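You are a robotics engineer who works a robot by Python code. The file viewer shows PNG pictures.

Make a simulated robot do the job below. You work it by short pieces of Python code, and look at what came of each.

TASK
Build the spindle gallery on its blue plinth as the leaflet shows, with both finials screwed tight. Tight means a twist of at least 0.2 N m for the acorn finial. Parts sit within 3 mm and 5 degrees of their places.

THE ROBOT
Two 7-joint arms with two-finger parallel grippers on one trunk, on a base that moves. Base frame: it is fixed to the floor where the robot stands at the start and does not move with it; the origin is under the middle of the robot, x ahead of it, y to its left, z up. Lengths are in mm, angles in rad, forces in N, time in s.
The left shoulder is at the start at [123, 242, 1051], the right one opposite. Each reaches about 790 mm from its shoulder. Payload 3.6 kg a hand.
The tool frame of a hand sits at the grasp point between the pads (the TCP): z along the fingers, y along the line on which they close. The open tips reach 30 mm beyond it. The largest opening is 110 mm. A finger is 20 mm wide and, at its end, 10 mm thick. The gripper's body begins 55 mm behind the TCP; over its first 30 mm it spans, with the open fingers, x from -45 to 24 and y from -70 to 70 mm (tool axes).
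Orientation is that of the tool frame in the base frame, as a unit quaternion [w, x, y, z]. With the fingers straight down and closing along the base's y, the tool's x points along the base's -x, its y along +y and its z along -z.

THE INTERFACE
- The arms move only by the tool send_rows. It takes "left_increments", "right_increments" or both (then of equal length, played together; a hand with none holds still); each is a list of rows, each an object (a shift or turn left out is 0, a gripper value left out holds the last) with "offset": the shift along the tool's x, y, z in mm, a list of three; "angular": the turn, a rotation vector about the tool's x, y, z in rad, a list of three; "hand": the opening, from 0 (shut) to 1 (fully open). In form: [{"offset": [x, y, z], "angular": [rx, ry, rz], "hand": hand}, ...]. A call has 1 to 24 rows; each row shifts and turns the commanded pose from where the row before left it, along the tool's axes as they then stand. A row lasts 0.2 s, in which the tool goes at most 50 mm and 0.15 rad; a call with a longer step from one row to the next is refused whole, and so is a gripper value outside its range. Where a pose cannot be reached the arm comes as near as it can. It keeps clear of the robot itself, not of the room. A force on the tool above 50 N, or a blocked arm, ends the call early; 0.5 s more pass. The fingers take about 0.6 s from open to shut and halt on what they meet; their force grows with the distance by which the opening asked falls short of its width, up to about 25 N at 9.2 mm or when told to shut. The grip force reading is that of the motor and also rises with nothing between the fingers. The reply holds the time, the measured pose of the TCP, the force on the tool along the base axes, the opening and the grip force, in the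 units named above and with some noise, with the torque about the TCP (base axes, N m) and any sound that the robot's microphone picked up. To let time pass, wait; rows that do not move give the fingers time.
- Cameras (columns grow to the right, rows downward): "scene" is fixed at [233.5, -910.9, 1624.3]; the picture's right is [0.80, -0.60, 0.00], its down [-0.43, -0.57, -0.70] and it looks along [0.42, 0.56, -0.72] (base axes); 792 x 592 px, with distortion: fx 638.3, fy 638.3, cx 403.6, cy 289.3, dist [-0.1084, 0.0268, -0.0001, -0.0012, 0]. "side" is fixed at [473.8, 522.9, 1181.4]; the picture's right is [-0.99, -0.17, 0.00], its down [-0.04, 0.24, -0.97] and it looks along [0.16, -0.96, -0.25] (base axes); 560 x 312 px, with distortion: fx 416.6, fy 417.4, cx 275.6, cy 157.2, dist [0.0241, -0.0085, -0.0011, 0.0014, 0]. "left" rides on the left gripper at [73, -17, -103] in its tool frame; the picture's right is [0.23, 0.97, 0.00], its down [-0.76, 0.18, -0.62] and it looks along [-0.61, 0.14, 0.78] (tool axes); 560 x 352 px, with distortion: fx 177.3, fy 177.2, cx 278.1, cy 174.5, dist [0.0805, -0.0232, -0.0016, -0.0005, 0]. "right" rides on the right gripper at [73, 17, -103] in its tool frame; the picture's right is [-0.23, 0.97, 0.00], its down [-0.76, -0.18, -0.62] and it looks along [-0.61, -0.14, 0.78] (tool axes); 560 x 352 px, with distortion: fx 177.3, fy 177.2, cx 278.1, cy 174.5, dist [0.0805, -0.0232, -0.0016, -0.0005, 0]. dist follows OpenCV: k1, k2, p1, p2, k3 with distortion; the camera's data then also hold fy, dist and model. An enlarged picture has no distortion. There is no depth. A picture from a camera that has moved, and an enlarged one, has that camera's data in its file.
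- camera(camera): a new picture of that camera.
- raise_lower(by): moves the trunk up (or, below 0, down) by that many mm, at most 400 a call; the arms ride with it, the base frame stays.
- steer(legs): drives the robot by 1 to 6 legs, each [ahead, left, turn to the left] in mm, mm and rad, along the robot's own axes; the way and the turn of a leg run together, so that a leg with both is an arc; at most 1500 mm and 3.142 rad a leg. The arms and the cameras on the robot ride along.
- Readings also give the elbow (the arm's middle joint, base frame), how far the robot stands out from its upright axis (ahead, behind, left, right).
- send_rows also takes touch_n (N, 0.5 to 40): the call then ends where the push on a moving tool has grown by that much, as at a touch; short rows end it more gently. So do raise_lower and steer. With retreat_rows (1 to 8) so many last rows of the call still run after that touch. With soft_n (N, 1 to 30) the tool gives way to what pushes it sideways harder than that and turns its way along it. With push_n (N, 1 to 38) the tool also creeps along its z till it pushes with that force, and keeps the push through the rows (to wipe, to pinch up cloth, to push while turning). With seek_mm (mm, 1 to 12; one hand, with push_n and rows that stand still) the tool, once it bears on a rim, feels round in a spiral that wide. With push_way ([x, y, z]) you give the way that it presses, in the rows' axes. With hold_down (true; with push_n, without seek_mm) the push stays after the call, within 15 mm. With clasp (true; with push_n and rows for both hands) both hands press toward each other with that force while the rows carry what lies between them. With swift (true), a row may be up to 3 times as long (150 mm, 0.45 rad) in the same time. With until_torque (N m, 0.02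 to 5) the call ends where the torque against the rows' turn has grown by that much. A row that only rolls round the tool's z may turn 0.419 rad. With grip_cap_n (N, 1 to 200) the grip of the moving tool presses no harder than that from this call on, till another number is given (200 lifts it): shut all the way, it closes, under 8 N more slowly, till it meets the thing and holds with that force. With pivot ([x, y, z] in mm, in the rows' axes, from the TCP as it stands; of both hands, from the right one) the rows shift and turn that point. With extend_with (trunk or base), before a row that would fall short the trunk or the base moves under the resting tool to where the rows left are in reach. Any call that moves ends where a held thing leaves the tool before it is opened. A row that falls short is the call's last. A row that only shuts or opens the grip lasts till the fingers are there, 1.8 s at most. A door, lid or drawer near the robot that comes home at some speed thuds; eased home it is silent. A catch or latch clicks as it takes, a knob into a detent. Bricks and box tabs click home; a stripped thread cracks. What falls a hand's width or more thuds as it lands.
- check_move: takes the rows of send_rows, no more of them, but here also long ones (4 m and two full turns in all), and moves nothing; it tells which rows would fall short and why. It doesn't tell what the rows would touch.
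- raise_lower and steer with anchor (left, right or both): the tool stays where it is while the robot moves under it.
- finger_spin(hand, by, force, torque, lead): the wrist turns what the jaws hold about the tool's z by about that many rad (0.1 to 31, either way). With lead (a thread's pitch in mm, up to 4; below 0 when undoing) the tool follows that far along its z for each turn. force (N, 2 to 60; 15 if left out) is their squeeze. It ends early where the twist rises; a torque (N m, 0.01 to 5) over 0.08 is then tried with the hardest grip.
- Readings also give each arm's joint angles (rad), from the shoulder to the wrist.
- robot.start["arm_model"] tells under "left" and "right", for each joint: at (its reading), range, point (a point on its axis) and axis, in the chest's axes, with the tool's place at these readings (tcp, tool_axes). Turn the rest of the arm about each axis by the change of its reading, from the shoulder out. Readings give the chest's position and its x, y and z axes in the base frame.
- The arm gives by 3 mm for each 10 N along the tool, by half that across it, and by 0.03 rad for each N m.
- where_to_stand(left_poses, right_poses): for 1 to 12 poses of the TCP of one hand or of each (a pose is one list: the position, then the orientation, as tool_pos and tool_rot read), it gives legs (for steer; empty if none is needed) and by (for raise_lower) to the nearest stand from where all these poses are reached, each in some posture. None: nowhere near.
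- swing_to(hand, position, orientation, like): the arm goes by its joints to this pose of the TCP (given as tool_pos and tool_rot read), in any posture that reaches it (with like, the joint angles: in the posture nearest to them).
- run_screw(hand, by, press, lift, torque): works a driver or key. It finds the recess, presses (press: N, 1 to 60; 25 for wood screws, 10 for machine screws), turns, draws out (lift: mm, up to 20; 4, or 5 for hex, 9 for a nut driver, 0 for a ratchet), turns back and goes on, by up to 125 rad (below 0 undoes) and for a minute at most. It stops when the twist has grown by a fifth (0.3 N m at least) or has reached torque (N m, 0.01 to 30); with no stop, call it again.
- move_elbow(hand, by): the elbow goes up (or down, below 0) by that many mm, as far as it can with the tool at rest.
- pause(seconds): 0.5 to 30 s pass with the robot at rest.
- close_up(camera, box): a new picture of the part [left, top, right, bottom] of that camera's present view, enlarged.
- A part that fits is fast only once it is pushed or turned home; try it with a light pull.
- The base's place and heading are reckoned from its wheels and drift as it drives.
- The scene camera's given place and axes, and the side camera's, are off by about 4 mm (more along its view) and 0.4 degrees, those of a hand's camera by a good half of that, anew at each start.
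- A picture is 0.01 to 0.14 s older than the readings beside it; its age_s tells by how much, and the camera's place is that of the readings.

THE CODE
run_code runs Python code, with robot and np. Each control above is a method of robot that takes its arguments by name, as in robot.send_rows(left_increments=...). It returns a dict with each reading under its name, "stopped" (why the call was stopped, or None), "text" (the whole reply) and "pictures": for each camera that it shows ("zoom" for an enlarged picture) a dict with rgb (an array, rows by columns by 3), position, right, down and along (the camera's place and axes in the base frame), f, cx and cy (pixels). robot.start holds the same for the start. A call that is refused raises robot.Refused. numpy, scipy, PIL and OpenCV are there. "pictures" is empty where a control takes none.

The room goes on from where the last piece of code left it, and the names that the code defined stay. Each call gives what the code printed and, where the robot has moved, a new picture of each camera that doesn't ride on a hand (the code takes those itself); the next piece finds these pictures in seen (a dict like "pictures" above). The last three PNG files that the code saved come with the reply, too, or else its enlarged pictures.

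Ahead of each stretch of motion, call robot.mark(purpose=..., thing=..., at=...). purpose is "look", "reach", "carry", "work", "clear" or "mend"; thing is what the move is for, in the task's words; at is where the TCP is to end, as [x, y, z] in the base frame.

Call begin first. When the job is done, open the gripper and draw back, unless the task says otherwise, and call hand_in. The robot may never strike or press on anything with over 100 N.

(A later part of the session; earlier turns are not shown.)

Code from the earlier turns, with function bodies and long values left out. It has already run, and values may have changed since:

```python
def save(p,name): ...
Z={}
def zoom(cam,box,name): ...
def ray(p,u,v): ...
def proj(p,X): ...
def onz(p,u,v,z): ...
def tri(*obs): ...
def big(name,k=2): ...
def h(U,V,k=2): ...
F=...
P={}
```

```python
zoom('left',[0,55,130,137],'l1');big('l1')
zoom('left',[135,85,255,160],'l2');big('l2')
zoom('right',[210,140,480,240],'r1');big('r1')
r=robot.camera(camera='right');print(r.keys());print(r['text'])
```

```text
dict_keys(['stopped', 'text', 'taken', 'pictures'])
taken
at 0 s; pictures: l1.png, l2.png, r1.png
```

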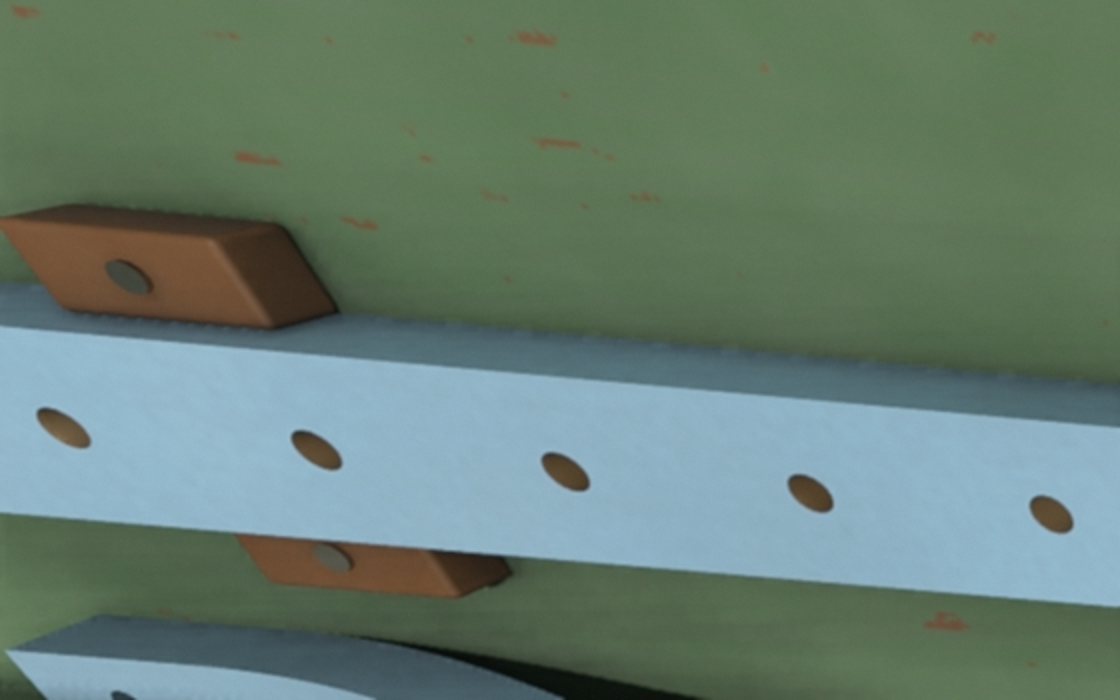

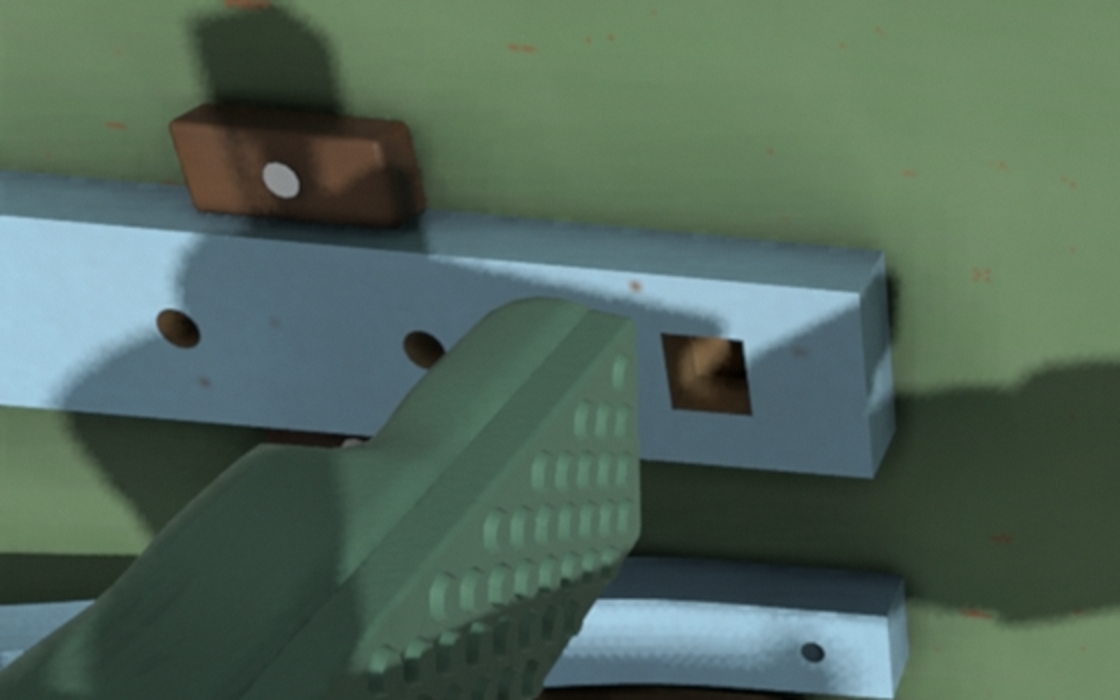

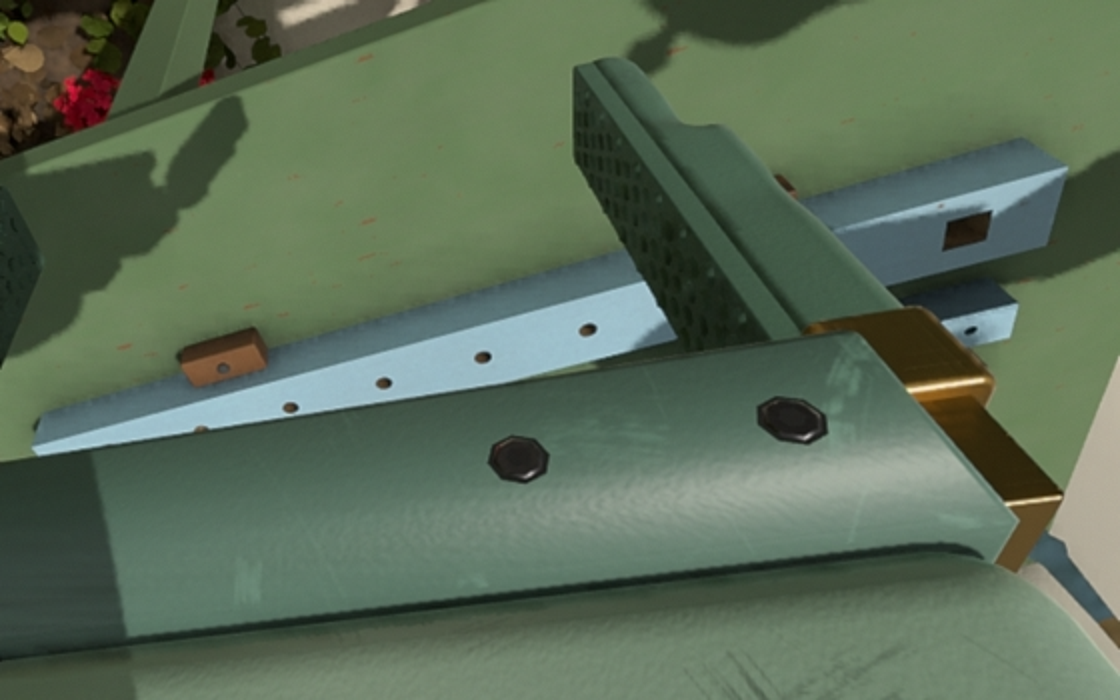

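```python
from scipy.spatial.transform import Rotation as Rot
from scipy.optimize import least_squares
def q2R(q): return Rot.from_quat([q[1],q[2],q[3],q[0]]).as_matrix()
def R2q(R):
    q=Rot.from_matrix(R).as_quat(); return [float(q[3]),float(q[0]),float(q[1]),float(q[2])]
S=robot.start
def pose(r,hand): return np.array(r[hand+'_tool_pos'],float),q2R(r[hand+'_tool_rot'])
CAM={n:('scene' if n[0]=='s' or n in('g1','g2') else 'side' if n[0]=='d' or n=='g3' else 'left' if n[0]=='l' else 'right') for n in Z}
def add(k,n,u,v): F.setdefault(k,[]).append((n,u,v))
for k,uv in {'h7':(63,427.5),'h6':(316.5,450),'h5':(565.5,471.5),'h4':(810.5,493.5),'h3':(1051.5,514.5),'nailRn':(127,276),'nailRf':(332,557)}.items(): add(k,'l1',*h(*uv))
for k,uv in {'h2':(178.5,328.5),'nailLn':(281,180),'sqL_c':(661,333),'sqL_b':(742,339.5),'sqL_a':(753,416),'sqL_d':(673,409),'pl_L_near':(860,293),'pl_L_far':(873,478),'pl_L_near_b':(884,251),'rl_hL':(812.5,652),'rl_L_near':(888,615)}.items(): add(k,'l2',*h(*uv))
for k,uv in {'h3':(588,330),'h4':(483,357),'h5':(384,383),'h6':(290.5,407.5),'nailRn':(223.5,368),'pl_L_near':(1067,168),'pl_L_far':(1048,244),'rl_hL':(971.5,330.5),'pl_R_near':(33,448)}.items(): add(k,'r1',*h(*uv))
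add('h2','s6',492,495.5)
F.update({
't1':[('s9',156,62),('d5',*h(492,46))],
't2':[('s9',311.5,283),('d5',*h(558,191))],
't3':[('s9',464.5,331),('d4',*h(454,484))],
't4':[('s9',634,333),('d7',*h(497,387))],
't5':[('s10',322,215),('d4',*h(548,416))],
't6':[('s10',515,277),('d7',*h(581,423))],
't7':[('s11',173,55),('d7',*h(615,374))],
't8':[('s11',385,184),('d7',*h(644,310))],
't9':[('s11',634,263),('d7',*h(669,168))],
'rk_L_near':[('s9',59,482),('d6',*h(649,453))],
'rk_R_near':[('s3',391,320),('d5',*h(897,104))],
})
TOOLOBS=[] # (pic, hand pose, function of finger params, u, v, sigma)
pl,pr=pose(S,'left'),pose(S,'right')
def bolt(sx,sy,op): return lambda g: np.array([sx*g[0],sy*(op/2+g[1]),g[2]])
def fixed(x): return lambda g: np.array(x,float)
TOOLOBS+=[('g2',pl,bolt(1,-1,110),359,221,.7),('g2',pl,bolt(-1,-1,110),406,206,.7),('g1',pr,bolt(1,-1,110),372.5,270.5,.7),('g1',pr,bolt(-1,-1,110),432,236.5,.7),
('g3',pr,bolt(-1,1,110),*h(589,201.5),.7),('g3',pr,bolt(1,1,110),*h(646,202),.7),
('g2',pl,fixed([0,55,30]),288,281,1.5),('g2',pl,fixed([0,-64,29]),461,484,3),('g1',pr,fixed([0,-64,29]),456,476,3),
('g3',pl,fixed([0,64,29.5]),*h(447,441),2),('g3',pr,fixed([0,64,29.5]),*h(581,580),1.5)]
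cams=['scene','side','left','right']
COR={c:np.zeros(6) for c in cams}
def corr(p,c):
    R=np.stack([p['right'],p['down'],p['along']],1); U,_,Vt=np.linalg.svd(R); R=U@Vt
    R2=R@Rot.from_rotvec(c[3:]).as_matrix()
    q=dict(p); q['position']=np.array(p['position'])+R@c[:3]; q['right'],q['down'],q['along']=R2.T
    return q
def C(n): return corr(Z[n],COR[CAM[n]])
def pp(p,X):
    d=X-p['position']; z=d@p['along']; return np.array([p['cx']+p['f']*(d@p['right'])/z,p['cy']+p['f']*(d@p['down'])/z])
MODEL={'h%d'%i:(60*(i-4),0,0) for i in range(1,8)}
MODEL.update({'pl_L_far':(-290,25,0),'pl_L_near':(-290,-25,0),'pl_R_far':(290,25,0),'pl_R_near':(290,-25,0),'pl_L_near_b':(-290,-25,-30)})
def PL(m,a): 
    return np.array([m[0],m[1],m[2]])+a[0]*np.array([np.sin(m[3]),-np.cos(m[3]),0])+a[1]*np.array([np.cos(m[3]),np.sin(m[3]),0])+np.array([0,0,a[2]])
def solve():
    global M,G
    names=[k for k in F if k not in MODEL and len(F[k])>1]
    x0=np.concatenate([np.zeros(24),[578,-414,830,.139],[6,20,-40]]+[tri(*[(Z[n],u,v) for n,u,v in F[k]])[0] for k in names])
    def res(x):
        cc={c:x[6*i:6*i+6] for i,c in enumerate(cams)}; m=x[24:28]; g=x[28:31]; out=[]
        cache={}
        def pic(n):
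            if n not in cache: cache[n]=corr(Z[n],cc[CAM[n]])
            return cache[n]
        for k,o in F.items():
            if k in MODEL: X=PL(m,MODEL[k])
            elif k in names: i=31+3*names.index(k); X=x[i:i+3]
            else: continue
            for n,u,v in o: out+=list((pp(pic(n),X)-[u,v])/(1.5 if k[0]=='t' else .6))
        for n,(t,R),f,u,v,s in TOOLOBS: out+=list((pp(pic(n),t+R@f(g))-[u,v])/s)
        for c in cams:
            s=1 if c in('scene','side') else .6
            out+=list(cc[c][:3]/(np.array([3,3,6])*s))+list(cc[c][3:]/(.006*s))
        return np.array(out)
    s=least_squares(res,x0,x_scale='jac'); x=s.x
    cov=np.linalg.inv(s.jac.T@s.jac)
    for i,c in enumerate(cams): COR[c]=x[6*i:6*i+6]; print(c,COR[c][:3],COR[c][3:]*1000)
    M=x[24:28];G=x[28:31];print('plinth',M[:3],M[3],np.sqrt(np.diag(cov))[24:28],'G',G,'rms',np.sqrt(np.mean(s.fun**2)),np.abs(s.fun).max())
    for i,k in enumerate(names): P[k]=x[31+3*i:34+3*i]
    for k in MODEL: P[k]=PL(M,MODEL[k])
    return s
def loc(X):
    d=np.array(X)-M[:3]; return np.array([d[0]*np.sin(M[3])-d[1]*np.cos(M[3]),d[0]*np.cos(M[3])+d[1]*np.sin(M[3]),d[2]])
s=solve()
print(s.fun[-24-2*len(TOOLOBS):-24])
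for k in P:
    if k not in MODEL: print(k,P[k],loc(P[k]))
for n,hp in (('l1',pl),('r1',pr)):
    p=C(n); print(hp[1].T@(p['position']-hp[0]), hp[1].T@p['right']*100,hp[1].T@p['along']*100)
```

```text
scene [-4.09  4.43  0.9 ] [8.29 4.94 0.93]
side [-0.84  2.74 -0.06] [ 0.4   1.01 -0.2 ]
left [ 1.67 -0.9   4.82] [-0.49 -1.24 -0.21]
right [ 3.55  0.22 -5.36] [-0.73  3.83 -0.25]
plinth [ 579.52 -410.45  830.62] 0.13635027559462415 [0.42 0.56 0.37 0.  ] G [  5.57  16.68 -48.88] rms 0.5849669292304445 2.4225577004981838
[ 0.09 -0.45 -0.74 -0.07 -0.36  0.11  0.33  0.36 -0.16  0.12  0.23  0.38  1.5   1.54 -0.27 -1.03 -0.64 -2.42 -0.04  0.06 -0.55 -0.12]
sqL_a [ 554.27 -151.25  830.65] [-260.22   10.22    0.03]
sqL_b [ 534.05 -154.23  830.64] [-260.02  -10.22    0.02]
sqL_c [ 536.68 -174.13  830.68] [-239.95  -10.32    0.06]
sqL_d [ 556.88 -171.27  830.69] [-240.03   10.08    0.07]
sqR_a [ 622.32 -646.64  830.58] [239.82  10.3   -0.04]
sqR_b [ 602.07 -649.44  830.59] [239.84 -10.14  -0.03]
sqR_c [ 604.8  -669.57  830.67] [260.15 -10.17   0.04]
sqR_d [ 625.07 -666.84  830.61] [260.2   10.28  -0.02]
rl_L_far [ 638.66 -110.2   824.83] [-289.42   99.41   -5.79]
rl_L_near [ 611.   -114.17  824.7 ] [-289.25   71.47   -5.93]
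rl_L_near_b [ 610.73 -114.3   800.74] [-289.16   71.18  -29.89]
rl_hL [ 627.88 -133.95  824.92] [-267.36   85.49   -5.7 ]
rl_hR [ 695.37 -629.35  824.82] [232.62  85.02  -5.8 ]
rl_R_far [ 712.18 -649.15  824.64] [254.52  98.99  -5.98]
rl_R_near [ 684.52 -653.05  824.83] [254.62  71.06  -5.79]
nailLf [ 594.72 -256.89  820.34] [-150.07   35.94  -10.28]
nailLn [ 523.46 -266.66  820.17] [-150.08  -35.99  -10.46]
nailRf [ 635.74 -554.07  820.02] [149.93  36.18 -10.6 ]
nailRn [ 564.33 -563.79  819.92] [149.86 -35.89 -10.71]
t1 [ 689.43 -144.98  988.16] [-248.07  144.98  157.54]
t2 [ 697.88 -206.59  943.84] [-185.88  144.98  113.22]
t3 [ 706.12 -268.01  962.7 ] [-123.9   144.79  132.08]
t4 [ 714.71 -329.26  997.89] [-62.06 144.97 167.27]
t5 [ 722.9  -390.58  943.9 ] [ -0.2  144.76 113.28]
t6 [ 731.43 -452.01  964.73] [ 61.83 144.86 134.11]
t7 [ 739.82 -513.62  962.38] [124.01 144.79 131.76]
t8 [ 748.29 -574.99  964.7 ] [185.96 144.84 134.07]
t9 [ 756.91 -636.37  987.68] [247.93 145.04 157.06]
rk_L_near [ 659.26 -117.7   826.35] [-279.19  118.8    -4.27]
rk_R_near [ 736.7  -671.39  826.6 ] [279.89 120.25  -4.02]
[ 71.74 -15.75 -98.29] [22.81 97.36 -0.08] [-60.86  14.32  78.04]
[  76.27   18.98 -104.73] [-22.57  97.42  -0.21] [-60.76 -13.91  78.19]
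at 0 s; pictures: none, as the robot has not moved
```

```python
def onaxis(n,u,v,xy):
    o,d=ray(C(n),u,v); t=((np.array(xy[:2])-o[:2])@d[:2])/(d[:2]@d[:2]); X=o+t*d
    return X[2],np.linalg.norm(X[:2]-xy[:2])
print('spindle1 profile (z above rack, r)')
for n,U,V in [('d5',472,70),('d5',521,70),('d5',474,178),('d5',523,178),('d5',472,368),('d5',540,368),('d5',454,398),('d5',558,398),('d5',468,432),('d5',545,432),('d6',457,195),('d6',579,195),('d6',471,330),('d6',576,330),('d6',472,365),('d6',576,365)]:
    z,r_=onaxis(n,*h(U,V),P['t1']); print(round(z-826.6,1),round(r_,1),end=' | ')
print('\nspindle2')
for n,U,V in [('d5',538,213),('d5',581,213),('d5',583,310),('d5',598,392),('d5',613,420),('d5',600,450)]:
    z,r_=onaxis(n,*h(U,V),P['t2']); print(round(z-826.6,1),round(r_,1),end=' | ')
print('\npost')
for n,U,V in [('d5',594,180),('d5',623,180)]:
    z,r_=onaxis(n,*h(U,V),P['t3']); print(round(z-826.6,1),round(r_,1),end=' | ')
for uv in [(66,157),(144,92),(241,156),(166,224)]: print(loc(onz(C('s11'),*uv,z)))
print('finials')
for b,t in [((275.5,421),(325,313)),((451.5,250),(503,140))]:
    X=onz(C('s5'),*b,803); print(X,loc(X),onaxis('s5',*t,X))
X=onz(C('s5'),275.5,421,803)
for uv in [(237,352),(366,368),(227,412),(324,428)]: print(onaxis('s5',*uv,X))
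sc=corr(robot.start['pictures']['scene'],COR['scene']); sd=corr(robot.start['pictures']['side'],COR['side'])
print('stand'); 
for a,b in [((387,180),(172,181)),((458,14),(73,26)),((696,107),(154,35)),((594,302),(213,133))]:
    X,e=tri((sc,*a),(sd,*b));print(X,loc(X),e)
print('table')
for uv in [(727,362),(560,590),(437,590),(270,438),(240,268)]: print(onz(sc,*uv,800.6))
for uv in [(354,170),(424,311)]: print(onz(sd,*uv,800.6))
def Rz(a): return Rot.from_rotvec([0,0,a]).as_matrix()
R0=np.diag([-1.,1,-1])
def RD(a): return Rz(M[3]+a)@R0   # a=0: closes along the plinth
for a in (0,np.pi/2,-np.pi/2):
    poses=[list(PL(M,x))+R2q(RD(a)) for x in [(-250,0,90),(250,0,90),(-248,145,230),(248,145,230),(248,145,150),(0,0,250)]]
    r=robot.where_to_stand(right_poses=[[float(v) for v in p_] for p_ in poses]);print(a,r['text'])
```

```text
spindle1 profile (z above rack, r)
157.6 3.4 | 157.3 4.6 | 138.8 3.8 | 138.5 4.3 | 105.3 5.3 | 104.8 6.1 | 100.2 8.5 | 99.3 9.0 | 93.9 6.4 | 93.2 6.6 | 32.8 10.4 | 31.4 10.5 | 7.2 8.9 | 5.9 9.3 | 0.5 8.9 | -0.8 9.1 | 
spindle2
113.1 3.6 | 112.7 4.2 | 94.1 4.0 | 78.0 6.3 | 72.4 8.9 | 66.6 6.4 | 
post
100.3 2.8 | 100.0 2.9 | [109.22 128.19  96.03]
[109.22 159.63  96.03]
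[139.88 159.48  96.03]
[140.5  128.29  96.03]
finials
[ 860.61 -664.35  803.  ] [289.75 243.97 -27.62] (np.float64(847.2171682318786), np.float64(0.4644818698481437))
[ 938.77 -657.5   803.  ] [293.59 322.33 -27.62] (np.float64(847.1924186508687), np.float64(0.04718035543387988))
(np.float64(821.4913884464335), np.float64(14.252835122917283))
(np.float64(835.1143453281256), np.float64(13.693428822087645))
(np.float64(798.8117873900018), np.float64(11.049954225116718))
(np.float64(808.2419152999069), np.float64(10.705517343303534))
stand
[ 774.12 -146.19  953.1 ] [-235.35  228.72  122.48] [0.23, 0.23]
[ 927.03 -139.34 1215.69] [-221.36  381.13  385.07] [0.98, 0.98]
[ 980.52 -554.38 1216.93] [197.11 377.72 386.31] [0.07, 0.07]
[ 835.18 -573.25  956.17] [196.04 231.17 125.54] [0.11, 0.11]
table
[1052.31 -726.04  800.6 ]
[ 557.75 -807.47  800.6 ]
[ 435.36 -711.74  800.6 ]
[ 377.5  -390.98  800.6 ]
[511.46 -31.99 800.6 ]
[ 438.44 -811.34  800.6 ]
[346.54 -56.29 800.6 ]
0 legs: [[150.0, -300.0, 0.0], [0.0, 0.0, 0.524]]
by: 100.0
1.5707963267948966 legs: [[150.0, -300.0, 0.0], [0.0, 0.0, 0.524]]
by: 100.0
-1.5707963267948966 legs: [[150.0, -300.0, 0.0], [0.0, 0.0, 0.524]]
by: 100.0
at 0 s; pictures: scene, side
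```

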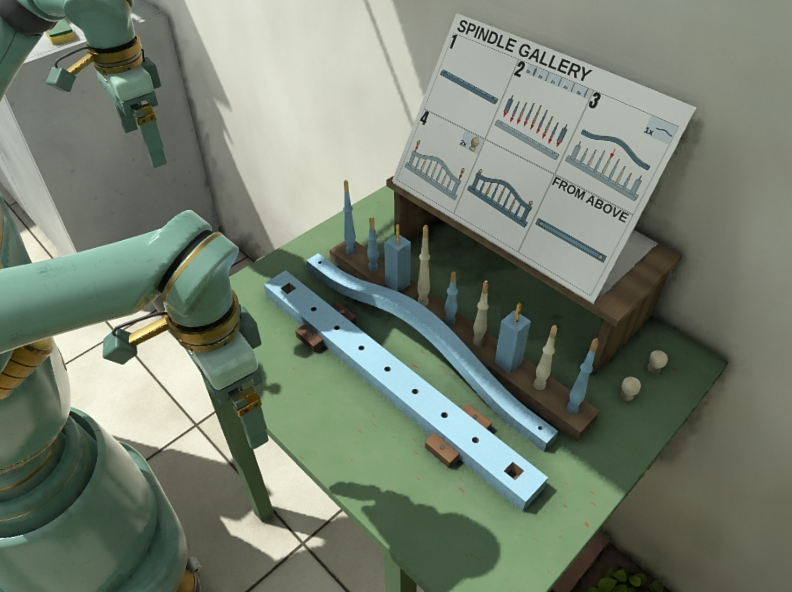

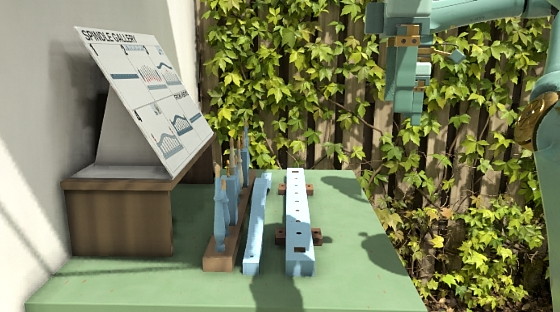

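```python
print('leg',onz(sc,265,519,0),loc(onz(sc,265,519,0)))
print('bed',onz(sc,605,532,60),onz(sc,550,590,60))
for uv in [(620,316),(683,256)]: print('stand top',loc(onz(sc,*uv,953)))
print('stand top',loc(onz(C('s11'),762,158,953)), 'leg',loc(onz(C('s11'),615,481,800.6)))
f1=np.array([860.6,-664.35,845]);f2=np.array([938.8,-657.5,845])
def PP(X,R): return [float(v) for v in X]+R2q(R)
for a in (np.pi/2,np.pi/4,0):
    print(a,'f2',robot.where_to_stand(right_poses=[PP(f2,RD(a))])['text'].replace('\n',' '))
    poses=[PP(PL(M,x),RD(a)) for x in [(-250,0,90),(250,0,90),(-248,145,200),(248,145,200),(0,0,250)]]+[PP(f2,RD(a)),PP(f2+[0,0,100],RD(a))]
    print(a,'all',robot.where_to_stand(right_poses=poses)['text'].replace('\n',' '))
rp=[PP(PL(M,x),RD(np.pi/2)) for x in [(250,0,90),(0,145,200),(248,145,200),(0,0,250)]]
lp=[PP(PL(M,x),RD(-np.pi/2)) for x in [(-250,0,90),(62,145,200),(-248,145,200)]]
print(robot.where_to_stand(right_poses=rp,left_poses=lp)['text'])
print(robot.where_to_stand(right_poses=rp+[PP(f2,RD(np.pi/2))],left_poses=lp)['text'])
print(RD(np.pi/2))
zoom('scene',[0,180,420,592],'v1');zoom('scene',[80,190,300,460],'v2');zoom('side',[340,0,560,130],'v3');big('v3')
```

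```text
leg [387.88 -96.57   0.  ] [-337.01 -147.19 -830.62]
bed [1052.66 -683.91   60.  ] [ 835.99 -699.35   60.  ]
stand top [237.38 237.3  122.38]
stand top [241.43 424.24 122.38]
stand top [240.41 226.01 122.38] leg [228.38 240.16 -30.02]
1.5707963267948966 f2 legs: None by: None
1.5707963267948966 all legs: None by: None
0.7853981633974483 f2 legs: None by: None
0.7853981633974483 all legs: None by: None
0 f2 legs: None by: None
0 all legs: None by: None
legs: None
by: None
legs: None
by: None
[[ 0.14 -0.99  0.  ]
 [-0.99 -0.14  0.  ]
 [ 0.    0.   -1.  ]]
at 0 s; pictures: scene, side, v1.png, v2.png, v3.png
```

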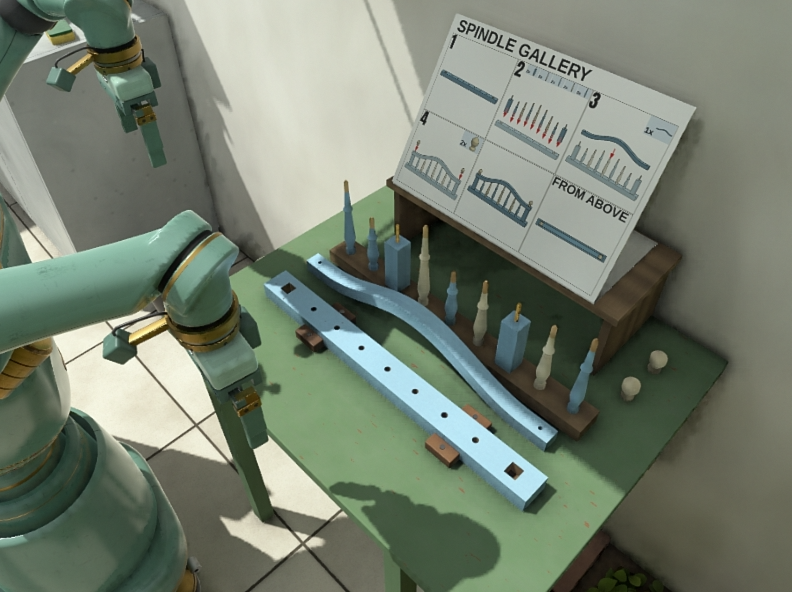

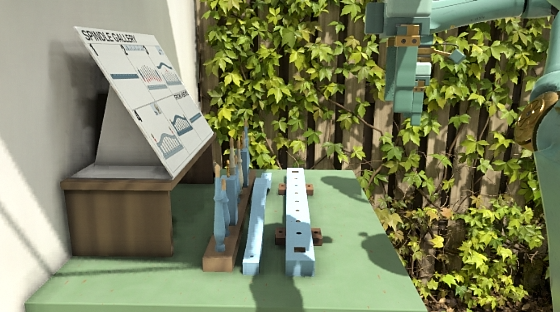

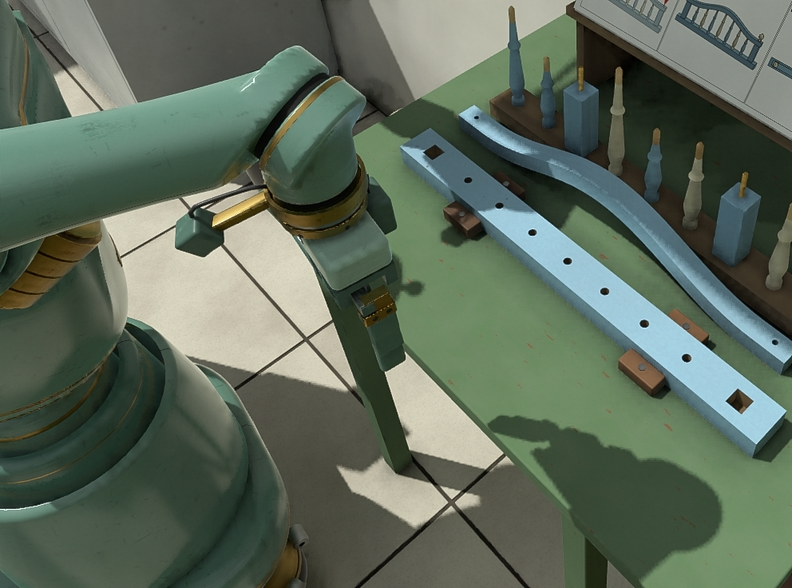

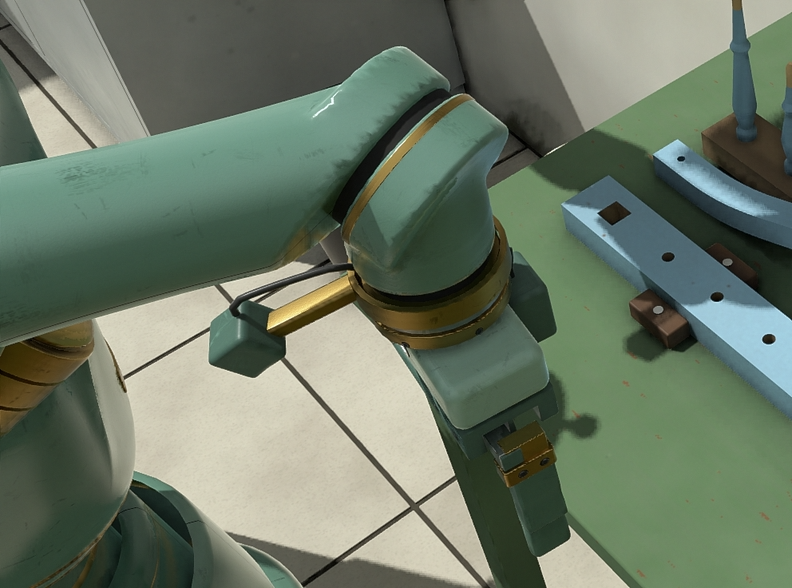

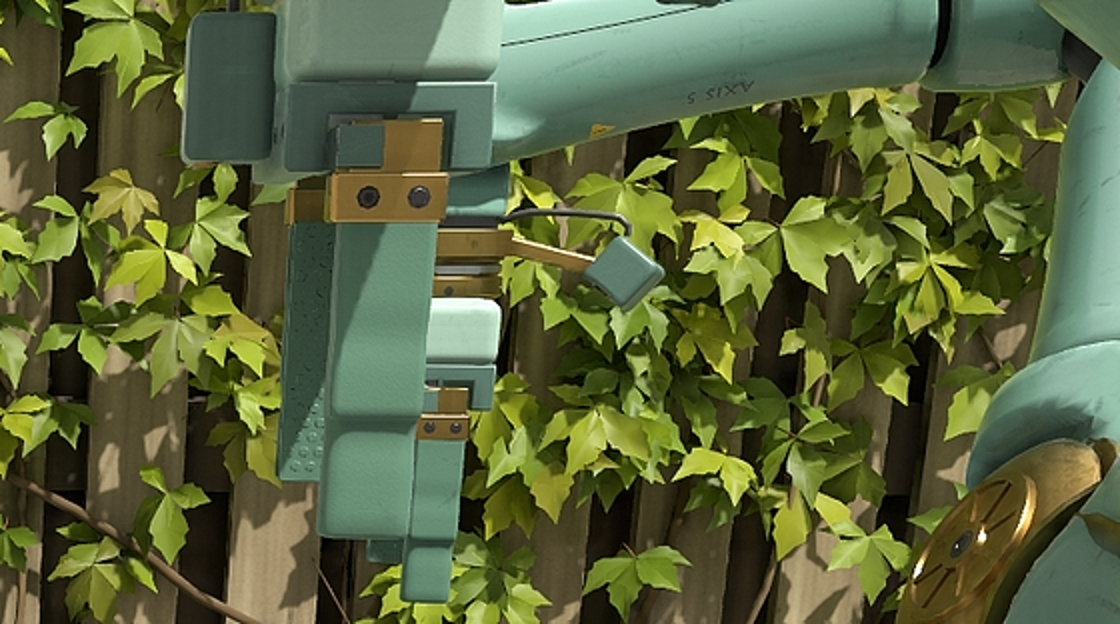

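```python
def rel(p0,R0_,p1,R1): return {'offset':[float(v) for v in R0_.T@(np.array(p1)-p0)],'angular':[float(v) for v in Rot.from_matrix(R0_.T@R1).as_rotvec()]}
Rf=Rot.from_rotvec([0,-np.pi/2,0]).as_matrix()@R0
print(Rf)
for z in (900,1250,1600):
  for x in (780,830,880,930,1000,1060):
    r=robot.check_move(right_increments=[rel(*pr,[x,-242,z],Rf)]); print(x,z,r['text'].replace('\n',' '))
print(r.keys())
```

```text
[[-0.  0.  1.]
 [ 0.  1.  0.]
 [-1.  0. -0.]]
780 900 right hand would fall short: row 1 (row 1: joint 1, 2 at its end (1 is at the shoulder); short by 7.0 mm and 0.017 rad; another posture of the arm reaches the last pose; with extend_with the robot looks for a place from which the rows are in reach)
830 900 right hand would fall short: row 1 (row 1: joint 1, 2 at its end (1 is at the shoulder); short by 35.0 mm and 0.087 rad; another posture of the arm reaches the last pose; with extend_with the robot looks for a place from which the rows are in reach)
880 900 right hand would fall short: row 1 (row 1: joint 1, 2 at its end (1 is at the shoulder); short by 70.0 mm and 0.175 rad; another posture of the arm reaches the last pose; with extend_with the robot looks for a place from which the rows are in reach)
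930 900 right hand would fall short: row 1 (row 1: joint 1, 2 at its end (1 is at the shoulder); short by 110.0 mm and 0.262 rad; the last pose is in reach with the trunk moved by -150.0 mm; with extend_with the robot looks for a place from which the rows are in reach)
1000 900 right hand would fall short: row 1 (row 1: joint 1, 2 at its end (1 is at the shoulder); short by 173.0 mm and 0.367 rad; no clear posture reaches the last pose from here; it does with the base 100.0 mm ahead and 0.0 to the left and the trunk moved by -150.0; with extend_with the robot looks for a place from which the rows are in reach)
1060 900 right hand would fall short: row 1 (row 1: joint 1, 2 at its end (1 is at the shoulder); short by 233.0 mm and 0.454 rad; no clear posture reaches the last pose from here; it does with the base 200.0 mm ahead and 0.0 to the left and the trunk moved by -150.0; with extend_with the robot looks for a place from which the rows are in reach)
780 1250 every row is in reach
830 1250 right hand would fall short: row 1 (row 1: joint 2 at its end (1 is at the shoulder); short by 30.0 mm and 0.087 rad; another posture of the arm reaches the last pose; with extend_with the robot looks for a place from which the rows are in reach)
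880 1250 right hand would fall short: row 1 (row 1: joint 2 at its end (1 is at the shoulder); short by 83.0 mm and 0.209 rad; another posture of the arm reaches the last pose; with extend_with the robot looks for a place from which the rows are in reach)
930 1250 right hand would fall short: row 1 (row 1: joint 2 at its end (1 is at the shoulder); short by 139.0 mm and 0.332 rad; no clear posture reaches the last pose from here; it does with the base 100.0 mm ahead and 0.0 to the left; with extend_with the robot looks for a place from which the rows are in reach)
1000 1250 right hand would fall short: row 1 (row 1: joint 2 at its end (1 is at the shoulder); short by 220.0 mm and 0.471 rad; no clear posture reaches the last pose from here; it does with the base 200.0 mm ahead and 0.0 to the left; with extend_with the robot looks for a place from which the rows are in reach)
1060 1250 right hand would fall short: row 1 (row 1: joint 2 at its end (1 is at the shoulder); short by 291.0 mm and 0.576 rad; no clear posture reaches the last pose from here; it does with the base 300.0 mm ahead and 0.0 to the left; with extend_with the robot looks for a place from which the rows are in reach)
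780 1600 right hand would fall short: row 1 (row 1: joint 2 at its end (1 is at the shoulder); short by 274.0 mm and 0.576 rad; the last pose is in reach with the trunk moved by 350.0 mm; with extend_with the robot looks for a place from which the rows are in reach)
830 1600 right hand would fall short: row 1 (row 1: joint 2 at its end (1 is at the shoulder); short by 316.0 mm and 0.646 rad; no clear posture reaches the last pose from here; it does with the base 200.0 mm ahead and 0.0 to the left and the trunk moved by 150.0; with extend_with the robot looks for a place from which the rows are in reach)
880 1600 right hand would fall short: row 1 (row 1: joint 2 at its end (1 is at the shoulder); short by 359.0 mm and 0.681 rad; no clear posture reaches the last pose from here; it does with the base 200.0 mm ahead and 0.0 to the left and the trunk moved by 300.0; with extend_with the robot looks for a place from which the rows are in reach)
930 1600 right hand would fall short: row 1 (row 1: joint 2 at its end (1 is at the shoulder); short by 402.0 mm and 0.733 rad; no clear posture reaches the last pose from here; it does with the base 300.0 mm ahead and 0.0 to the left and the trunk moved by 150.0; with extend_with the robot looks for a place from which the rows are in reach)
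1000 1600 right hand would fall short: row 1 (row 1: joint 2 at its end (1 is at the shoulder); short by 465.0 mm and 0.82 rad; no clear posture reaches the last pose from here; it does with the base 300.0 mm ahead and 0.0 to the left and the trunk moved by 300.0; with extend_with the robot looks for a place from which the rows are in reach)
1060 1600 right hand would fall short: row 1 (row 1: joint 2 at its end (1 is at the shoulder); short by 519.0 mm and 0.855 rad; no clear posture reaches the last pose from here; it does with the base 450.0 mm ahead and 0.0 to the left and the trunk moved by 150.0; with extend_with the robot looks for a place from which the rows are in reach)
dict_keys(['stopped', 'text', 'right hand would fall short', 'pictures'])
at 0 s; pictures: scene, side
```

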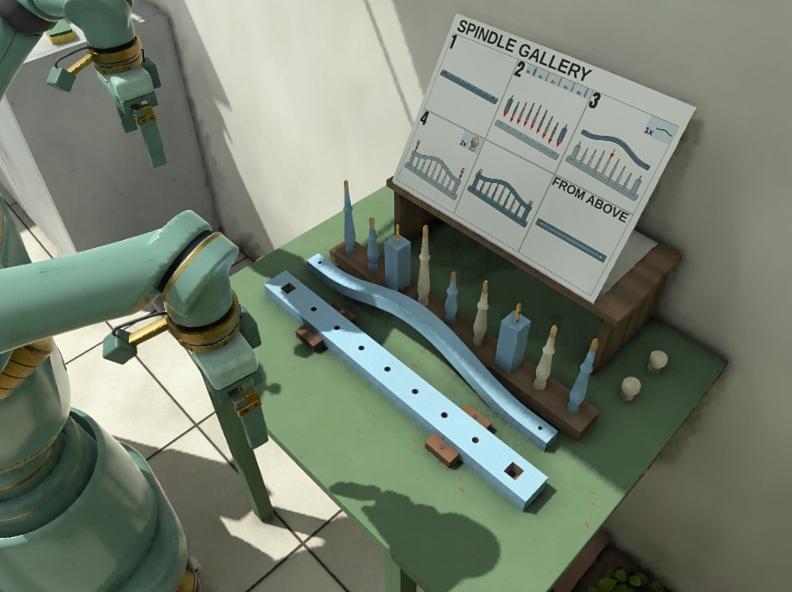

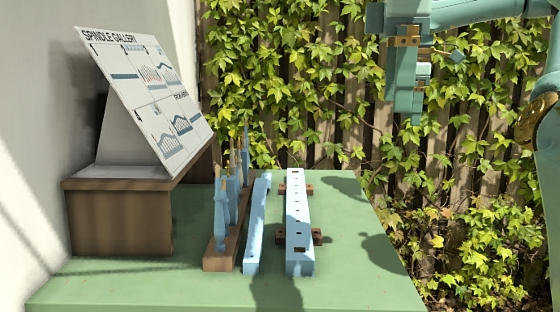

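```python
for uv in [(20,20),(60,150),(100,225),(122,280),(127,325),(170,340),(215,372),(260,440),(286,510),(305,540)]:
    print(uv,np.round(onaxis('v1',*uv,np.array([0,0.]))))
for uv in [(546,125),(545,160),(546,200),(549,240),(556,280)]:
    o,d=ray(sd,*uv); print(o+d*(0-o[1])/d[1])
AM=robot.start['arm_model']
def fk(hand,q,chest):
    m=AM[hand]; R=np.eye(3); t=np.zeros(3); pts=[]; axs=[]
    for i in range(7):
        a=np.array(m['axis'][i]); a/=np.linalg.norm(a); p=np.array(m['point'][i])
        pts.append(R@p+t); axs.append(R@a)
        Ri=Rot.from_rotvec(a*(q[i]-m['at'][i])).as_matrix()
        t=t+R@(p-Ri@p); R=R@Ri
    cp,cR=chest
    return cp+cR@(R@np.array(m['tcp'])+t), cR@R@np.array(m['tool_axes']).T, np.array(pts)@cR.T+cp, np.array(axs)@cR.T
def chest_of(r): return np.array(r['chest position']),np.array(r['chest axes']).T
for hd in ('left','right'):
    o=fk(hd,S[hd+'_joint angles'],chest_of(S)); print(o[0],o[1].ravel(),o[2])
def chest_at(x,y,th,hh):
    pit=.292*(593-hh)/593; return np.array([x,y,1056+hh])+Rz(th)@np.array([102*(593-hh)/593,0,0]),Rz(th)@Rot.from_rotvec([0,pit,0]).as_matrix()
def ik(hand,p,R,q0,chest,it=60):
    q=np.array(q0,float); rg=np.array(AM[hand]['range']); mid=rg.mean(1); hw=(rg[:,1]-rg[:,0])/2
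    for k in range(it):
        t,Rt,pts,axs=fk(hand,q,chest)
        e=np.r_[(p-t)/300,Rot.from_matrix(R@Rt.T).as_rotvec()]
        if np.linalg.norm(e)<1e-4 and k>3: break
        J=np.vstack([np.cross(axs,t-pts).T/300,axs.T]); Jp=J.T@np.linalg.inv(J@J.T+1e-3*np.eye(6))
        dq=Jp@e
        if k<it-15: dq+=(np.eye(7)-np.linalg.pinv(J)@J)@(-.1*((q-mid)/hw)**7)
        dq*=min(1,.3/np.abs(dq).max()); q=np.clip(q+dq,rg[:,0],rg[:,1])
    return q,np.linalg.norm(e),pts[3]
T=[(-250,0,110),(250,0,110),(-248,145,210),(248,145,210),(-62,145,260),(0,0,270),(-250,0,220),tuple(loc(f2)+[0,0,10])]
for st in [(150,-300,.524,100),(190,-380,.524,100),(200,-380,.7,100),(190,-380,.524,150),(190,-330,.35,100)]:
    ch=chest_at(*st); print(st,'base loc',loc([st[0],st[1],0])[:2],'shoulder',loc(fk('right',S['right_joint angles'],ch)[2][1]))
    for x in T:
        q,e,el=ik('right',PL(M,x),RD(np.pi/2),S['right_joint angles'],ch); print('  ',np.round(x),q,round(e,3),el.round())
```

```text
Traceback (most recent call last):
  File "code15", line 2, in <module>
    print(uv,np.round(onaxis('v1',*uv,np.array([0,0.]))))
                      ~~~~~~^^^^^^^^^^^^^^^^^^^^^^^^^^^
  File "code12", line 2, in onaxis
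    o,d=ray(C(n),u,v); t=((np.array(xy[:2])-o[:2])@d[:2])/(d[:2]@d[:2]); X=o+t*d
            ~^^^
  File "code11", line 42, in C
    def C(n): return corr(Z[n],COR[CAM[n]])
                                   ~~~^^^
KeyError: 'v1'
at 0 s; pictures: none, as the robot has not moved
```

```python
CAM.update(v1='scene',v2='scene',v3='side')
def zoom(cam,box,name,k=1):
    r=robot.close_up(camera=cam,box=[float(b) for b in box]); p=r['pictures']['zoom']; Z[name]=p; CAM[name]=cam
    if k==1: save(p,name+'.png')
    elif k: big(name,k)
    return p
for uv in [(20,20),(60,150),(100,225),(122,280),(127,325),(170,340),(215,372),(260,440),(286,510),(305,540)]:
    print(uv,np.round(onaxis('v1',*uv,np.array([0,0.]))))
for uv in [(546,125),(545,160),(546,200),(549,240),(556,280)]:
    o,d=ray(sd,*uv); print(o+d*(0-o[1])/d[1])
AM=robot.start['arm_model']
def fk(hand,q,chest):
    m=AM[hand]; R=np.eye(3); t=np.zeros(3); pts=[]; axs=[]
    for i in range(7):
        a=np.array(m['axis'][i]); a/=np.linalg.norm(a); p=np.array(m['point'][i])
        pts.append(R@p+t); axs.append(R@a)
        Ri=Rot.from_rotvec(a*(q[i]-m['at'][i])).as_matrix()
        t=t+R@(p-Ri@p); R=R@Ri
    cp,cR=chest
    return cp+cR@(R@np.array(m['tcp'])+t), cR@R@np.array(m['tool_axes']).T, np.array(pts)@cR.T+cp, np.array(axs)@cR.T
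def chest_of(r): return np.array(r['chest position']),np.array(r['chest axes']).T
for hd in ('left','right'):
    o=fk(hd,S[hd+'_joint angles'],chest_of(S)); print(o[0],o[1].ravel(),o[2])
def chest_at(x,y,th,hh):
    pit=.292*(593-hh)/593; return np.array([x,y,1056+hh])+Rz(th)@np.array([102*(593-hh)/593,0,0]),Rz(th)@Rot.from_rotvec([0,pit,0]).as_matrix()
def ik(hand,p,R,q0,chest,it=60):
    q=np.array(q0,float); rg=np.array(AM[hand]['range']); mid=rg.mean(1); hw=(rg[:,1]-rg[:,0])/2
    for k in range(it):
        t,Rt,pts,axs=fk(hand,q,chest)
        e=np.r_[(p-t)/300,Rot.from_matrix(R@Rt.T).as_rotvec()]
        if np.linalg.norm(e)<1e-4 and k>3: break
        J=np.vstack([np.cross(axs,t-pts).T/300,axs.T]); Jp=J.T@np.linalg.inv(J@J.T+1e-3*np.eye(6))
        dq=Jp@e
        if k<it-15: dq+=(np.eye(7)-np.linalg.pinv(J)@J)@(-.1*((q-mid)/hw)**7)
        dq*=min(1,.3/np.abs(dq).max()); q=np.clip(q+dq,rg[:,0],rg[:,1])
    return q,np.linalg.norm(e),pts[3]
T=[(-250,0,110),(250,0,110),(-248,145,210),(248,145,210),(-62,145,260),(0,0,270),(-250,0,220),tuple(loc(f2)+[0,0,10])]
for st in [(150,-300,.524,100),(190,-380,.524,100),(200,-380,.7,100),(190,-380,.524,150),(190,-330,.35,100)]:
    ch=chest_at(*st); print(st,'base loc',loc([st[0],st[1],0])[:2],'shoulder',loc(fk('right',S['right_joint angles'],ch)[2][1]))
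    for x in T:
        q,e,el=ik('right',PL(M,x),RD(np.pi/2),S['right_joint angles'],ch); print('  ',np.round(x),q,round(e,3),el.round())
```

```text
(20, 20) [1095.  199.]
(60, 150) [923. 168.]
(100, 225) [793. 163.]
(122, 280) [687. 151.]
(127, 325) [602. 126.]
(170, 340) [533. 161.]
(215, 372) [418. 191.]
(260, 440) [183. 198.]
(286, 510) [-93. 176.]
(305, 540) [-250.  178.]
[ 246.8     0.   1094.45]
[ 241.72    0.   1053.07]
[ 233.45    0.   1003.87]
[222.73   0.   952.66]
[207.2    0.   899.71]
[ 409.46  -35.02 1138.98] [-1. -0. -0. -0.  1. -0.  0. -0. -1.] [[ 122.31  174.8  1050.84]
 [ 122.31  242.8  1050.86]
 [ 192.47  250.95 1112.24]
 [ 356.9   240.93 1258.56]
 [ 388.52  156.66 1293.79]
 [ 409.59  -34.81 1328.92]
 [ 409.51  -34.95 1273.9 ]]
[ 324.57 -466.37 1050.2 ] [-1.  0.  0.  0.  1.  0. -0.  0. -1.] [[ 122.34 -172.6  1050.87]
 [ 122.34 -240.6  1050.86]
 [  89.14 -297.24 1117.59]
 [  38.78 -439.63 1277.98]
 [ 132.79 -462.2  1279.79]
 [ 324.51 -466.61 1240.24]
 [ 324.49 -466.51 1185.22]]
(150, -300, 0.524, 100) base loc [-167.81 -410.52] shoulder [  16.58 -223.24  320.91]
   [-250    0  110] [-1.15  2.57  1.31  2.11  2.09 -1.6   0.9 ] 0.136 [ 671. -447. 1194.]
   [250   0 110] [ 1.45  2.23 -1.49  2.2   2.07 -1.52 -0.77] 0.0 [ 357. -764. 1213.]
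   [-248  145  210] [-0.98  2.57  1.33  1.6   2.44 -1.81  0.43] 0.101 [ 661. -452. 1239.]
   [248 145 210] [ 0.96  1.87 -0.7   1.69  2.42 -1.92 -0.64] 0.0 [ 485. -736. 1222.]
   [-62 145 260] [-0.27  2.31  0.59  1.89  2.63 -1.59 -0.06] 0.0 [ 583. -582. 1333.]
   [  0   0 270] [ 0.42  2.16  0.18  2.43  2.72 -1.63  0.1 ] 0.0 [ 485. -681. 1332.]
   [-250    0  220] [-0.89  2.57  1.4   2.07  2.46 -1.72  0.86] 0.113 [ 652. -457. 1266.]
   [294. 322.  24.] [ 1.32  0.88 -0.08  0.33  1.02 -1.87 -1.39] 0.073 [ 658. -552. 1122.]
(190, -380, 0.524, 100) base loc [ -83.11 -381.76] shoulder [ 101.28 -194.49  320.91]
   [-250    0  110] [-1.15  2.57  1.38  1.97  2.11 -1.64  1.03] 0.554 [ 711. -527. 1195.]
   [250   0 110] [ 1.34  2.21 -1.4   2.5   1.98 -1.44 -0.45] 0.0 [ 412. -840. 1230.]
   [-248  145  210] [-1.1   2.57  1.49  1.51  2.41 -1.92  0.63] 0.477 [ 708. -528. 1213.]
   [248 145 210] [ 0.84  1.9  -0.56  1.98  2.43 -1.84 -0.38] 0.0 [ 526. -811. 1237.]
   [-62 145 260] [-0.48  2.43  0.89  1.89  2.62 -1.62  0.2 ] 0.0 [ 650. -607. 1328.]
   [  0   0 270] [ 0.05  2.34  0.65  2.45  2.74 -1.44  0.3 ] 0.0 [ 565. -688. 1372.]
   [-250    0  220] [-1.    2.57  1.52  1.92  2.44 -1.8   1.03] 0.505 [ 701. -532. 1241.]
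   [294. 322.  24.] [ 0.96  0.94 -0.25  0.94  1.58 -2.1  -0.84] 0.0 [ 651. -679. 1027.]
(200, -380, 0.7, 100) base loc [ -81.75 -371.86] shoulder [  67.   -155.19  320.91]
   [-250    0  110] [-1.15  2.57  1.35  2.1   2.09 -1.63  1.14] 0.242 [ 738. -433. 1194.]
   [250   0 110] [ 1.49  2.57 -1.61  2.51  1.97 -1.45 -0.65] 0.008 [ 381. -797. 1228.]
   [-248  145  210] [-0.94  2.57  1.3   1.69  2.44 -1.77  0.63] 0.059 [ 727. -443. 1249.]
   [248 145 210] [ 1.29  2.18 -1.05  2.06  2.43 -1.81 -0.49] 0.0 [ 511. -788. 1242.]
   [-62 145 260] [-0.11  2.3   0.49  2.09  2.63 -1.52  0.17] 0.0 [ 654. -604. 1348.]
   [  0   0 270] [ 0.42  2.14  0.38  2.51  2.83 -1.62  0.48] 0.125 [ 596. -698. 1332.]
   [-250    0  220] [-0.93  2.57  1.45  2.05  2.46 -1.75  1.11] 0.204 [ 725. -444. 1257.]
   [294. 322.  24.] [ 0.9   1.5  -0.96  1.12  2.1  -1.52 -0.98] 0.0 [ 666. -708. 1126.]
(190, -380, 0.524, 150) base loc [ -83.11 -381.76] shoulder [ 104.49 -202.35  371.37]
   [-250    0  110] [-1.15  2.57  1.25  1.95  1.98 -1.47  0.96] 0.626 [ 703. -532. 1248.]
   [250   0 110] [ 1.23  2.09 -1.53  2.45  1.74 -1.27 -0.42] 0.0 [ 441. -843. 1272.]
   [-248  145  210] [-1.15  2.57  1.42  1.5   2.3  -1.78  0.55] 0.501 [ 702. -531. 1253.]
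   [248 145 210] [ 0.82  1.83 -0.68  1.99  2.27 -1.71 -0.41] 0.0 [ 532. -815. 1267.]
   [-62 145 260] [-0.6   2.45  0.84  1.92  2.48 -1.47  0.17] 0.0 [ 656. -601. 1361.]
   [  0   0 270] [-0.11  2.36  0.59  2.5   2.5  -1.26  0.32] 0.0 [ 583. -672. 1415.]
   [-250    0  220] [-1.15  2.57  1.49  1.93  2.29 -1.78  1.04] 0.522 [ 702. -531. 1255.]
   [294. 322.  24.] [ 0.97  0.87 -0.32  0.75  1.45 -1.89 -1.01] 0.0 [ 650. -662. 1070.]
(190, -330, 0.35, 100) base loc [-132.65 -374.97] shoulder [  81.38 -222.44  320.91]
   [-250    0  110] [-1.15  2.57  1.4   2.02  2.1  -1.64  0.98] 0.658 [ 677. -564. 1196.]
   [250   0 110] [ 1.16  2.01 -1.19  2.37  2.02 -1.46 -0.53] 0.0 [ 397. -825. 1226.]
   [-248  145  210] [-1.1   2.57  1.51  1.54  2.4  -1.9   0.57] 0.639 [ 674. -565. 1213.]
   [248 145 210] [ 0.09  1.82  0.21  1.84  2.42 -1.89 -0.44] 0.0 [ 512. -790. 1228.]
   [-62 145 260] [-0.61  2.51  1.04  1.82  2.61 -1.67  0.14] 0.0 [ 624. -602. 1316.]
   [  0   0 270] [-0.06  2.36  0.74  2.39  2.72 -1.45  0.17] 0.0 [ 526. -684. 1370.]
   [-250    0  220] [-0.98  2.57  1.52  1.96  2.44 -1.75  0.94] 0.6 [ 665. -569. 1246.]
   [294. 322.  24.] [-1.15  2.39  0.56  0.58  2.85 -1.36 -1.37] 0.231 [ 664. -628. 1169.]
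at 0 s; pictures: none, as the robot has not moved
```

```python
zoom('right',[0,0,400,250],'r2',2)
p=C('right0')
for uv in [(256,84),(225,40),(190,0)]: print('bed edge',onz(p,*uv,0).round(),onz(p,*uv,150).round())
for uv in [(140,175),(70,100),(10,20)]: print('fence foot',onz(p,*uv,0).round())
print('wheel',onz(C('v1'),305,540,50),onz(C('v1'),280,580,50))
q0=[2.5,.8,1.0,1.8,-1.5,1.8,0]
def sols(hand,p,R,ch,n=30):
    rg=np.array(AM[hand]['range']); out=[]; rs=np.random.RandomState(0)
    for i in range(n):
        q,e,el=ik(hand,p,R,rg[:,0]+rs.rand(7)*(rg[:,1]-rg[:,0]),ch,40)
        if e<1e-3: out.append((np.min(np.minimum(q-rg[:,0],rg[:,1]-q)),q,el))
    return sorted(out,key=lambda o:-o[0])
B=PL(M,(-20,-420,0)); ch=chest_at(B[0],B[1],M[3]+.45,100); print(B)
for a in (np.pi/2,-np.pi/2):
  for x in [(-124,145,110),(0,0,190)]:
    print(a,x)
    for m_,q,el in sols('right',PL(M,x),RD(a),ch)[:8]: print('  ',round(m_,2),q,loc(el).round())
```

```text
bed edge [ 460. -627.    0.] [ 432. -604.  150.]
bed edge [ 239. -719.    0.] [ 240. -684.  150.]
bed edge [  77. -814.    0.] [ 100. -766.  150.]
fence foot [  901. -1735.     0.]
fence foot [  319. -1728.     0.]
fence foot [  -59. -1687.     0.]
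wheel [ 185.58 -137.76   50.  ] [ 123.09 -174.75   50.  ]
[ 160.7  -447.72  830.62]
1.5707963267948966 (-124, 145, 110)
   0.57 [ 1.71  0.57 -1.49  1.6  -2.29  1.95  2.42] [160.  91. 295.]
   0.44 [ 1.4   0.48 -1.04  1.6   2.13 -2.42  0.77] [145.  75. 220.]
   0.41 [ 2.07  0.51 -2.    1.6  -1.79  1.5   2.59] [148.  86. 380.]
   0.08 [ 2.36  0.29 -2.49  1.6  -1.22  1.08  2.56] [100.  55. 459.]
1.5707963267948966 (0, 0, 190)
   0.12 [-0.36  2.41  0.72  2.39  2.36 -1.24  0.46] [258.   4. 511.]
   0.12 [-0.37  2.41  0.73  2.39  2.36 -1.25  0.47] [259.   5. 509.]
   0.12 [-0.9   2.19  1.34  2.39  2.38 -1.78  0.83] [284.  51. 400.]
   0.12 [ 1.74  0.94 -1.25  2.39  2.53 -2.23  1.14] [274.  67. 315.]
   0.12 [ 1.56  0.89 -1.04  2.39  2.66 -2.46  1.32] [263.  69. 280.]
   0.12 [ 1.92  0.96 -1.44  2.39 -2.07  2.06  2.77] [280.  63. 345.]
   0.08 [-0.38  2.39  0.75  2.39 -1.5   1.27  2.92] [261.   8. 504.]
   0.08 [-0.48  2.33  0.86  2.39 -1.58  1.39  2.92] [270.  20. 482.]
-1.5707963267948966 (-124, 145, 110)
   0.45 [ 1.63  0.56 -1.38  1.6  -2.42  2.06 -0.79] [159.  88. 276.]
   0.44 [ 1.63  0.56 -1.37  1.6  -2.42  2.06 -0.79] [159.  88. 275.]
   0.42 [ 2.16  0.47 -2.14  1.6  -1.64  1.38 -0.53] [138.  80. 404.]
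   0.41 [ 2.17  0.46 -2.15  1.6  -1.63  1.37 -0.53] [137.  80. 406.]
   0.39 [ 1.6   0.55 -1.33  1.6  -2.47  2.1  -0.82] [158.  87. 268.]
   0.37 [ 1.37  0.46 -0.99  1.6   2.14 -2.5  -2.33] [141.  71. 210.]
   0.29 [ 1.54  0.54 -1.25  1.6  -2.57  2.19 -0.88] [155.  85. 254.]
   0.15 [ 2.11  0.49 -2.07  1.6   2.25 -1.44 -2.85] [143.  83. 392.]
-1.5707963267948966 (0, 0, 190)
   0.12 [-0.9   2.19  1.34  2.39  2.38 -1.78 -2.31] [284.  51. 400.]
   0.12 [ 1.65  0.92 -1.15  2.39  2.58 -2.34 -1.92] [269.  68. 298.]
   0.12 [ 2.42  0.92 -2.    2.39  2.36 -1.63 -2.41] [282.  42. 431.]
   0.12 [ 2.53  0.88 -2.12  2.39  2.35 -1.53 -2.48] [278.  34. 452.]
   0.12 [ 1.54  0.88 -1.02  2.39 -2.43  2.5  -0.62] [261.  69. 276.]
   0.12 [ 1.61  0.9  -1.1   2.39 -2.33  2.39 -0.55] [267.  69. 290.]
   0.12 [ 1.65  0.92 -1.15  2.39 -2.29  2.33 -0.51] [269.  68. 299.]
   0.12 [ 1.65  0.92 -1.15  2.39 -2.28  2.33 -0.51] [270.  68. 299.]
at 0 s; pictures: r2.png
```

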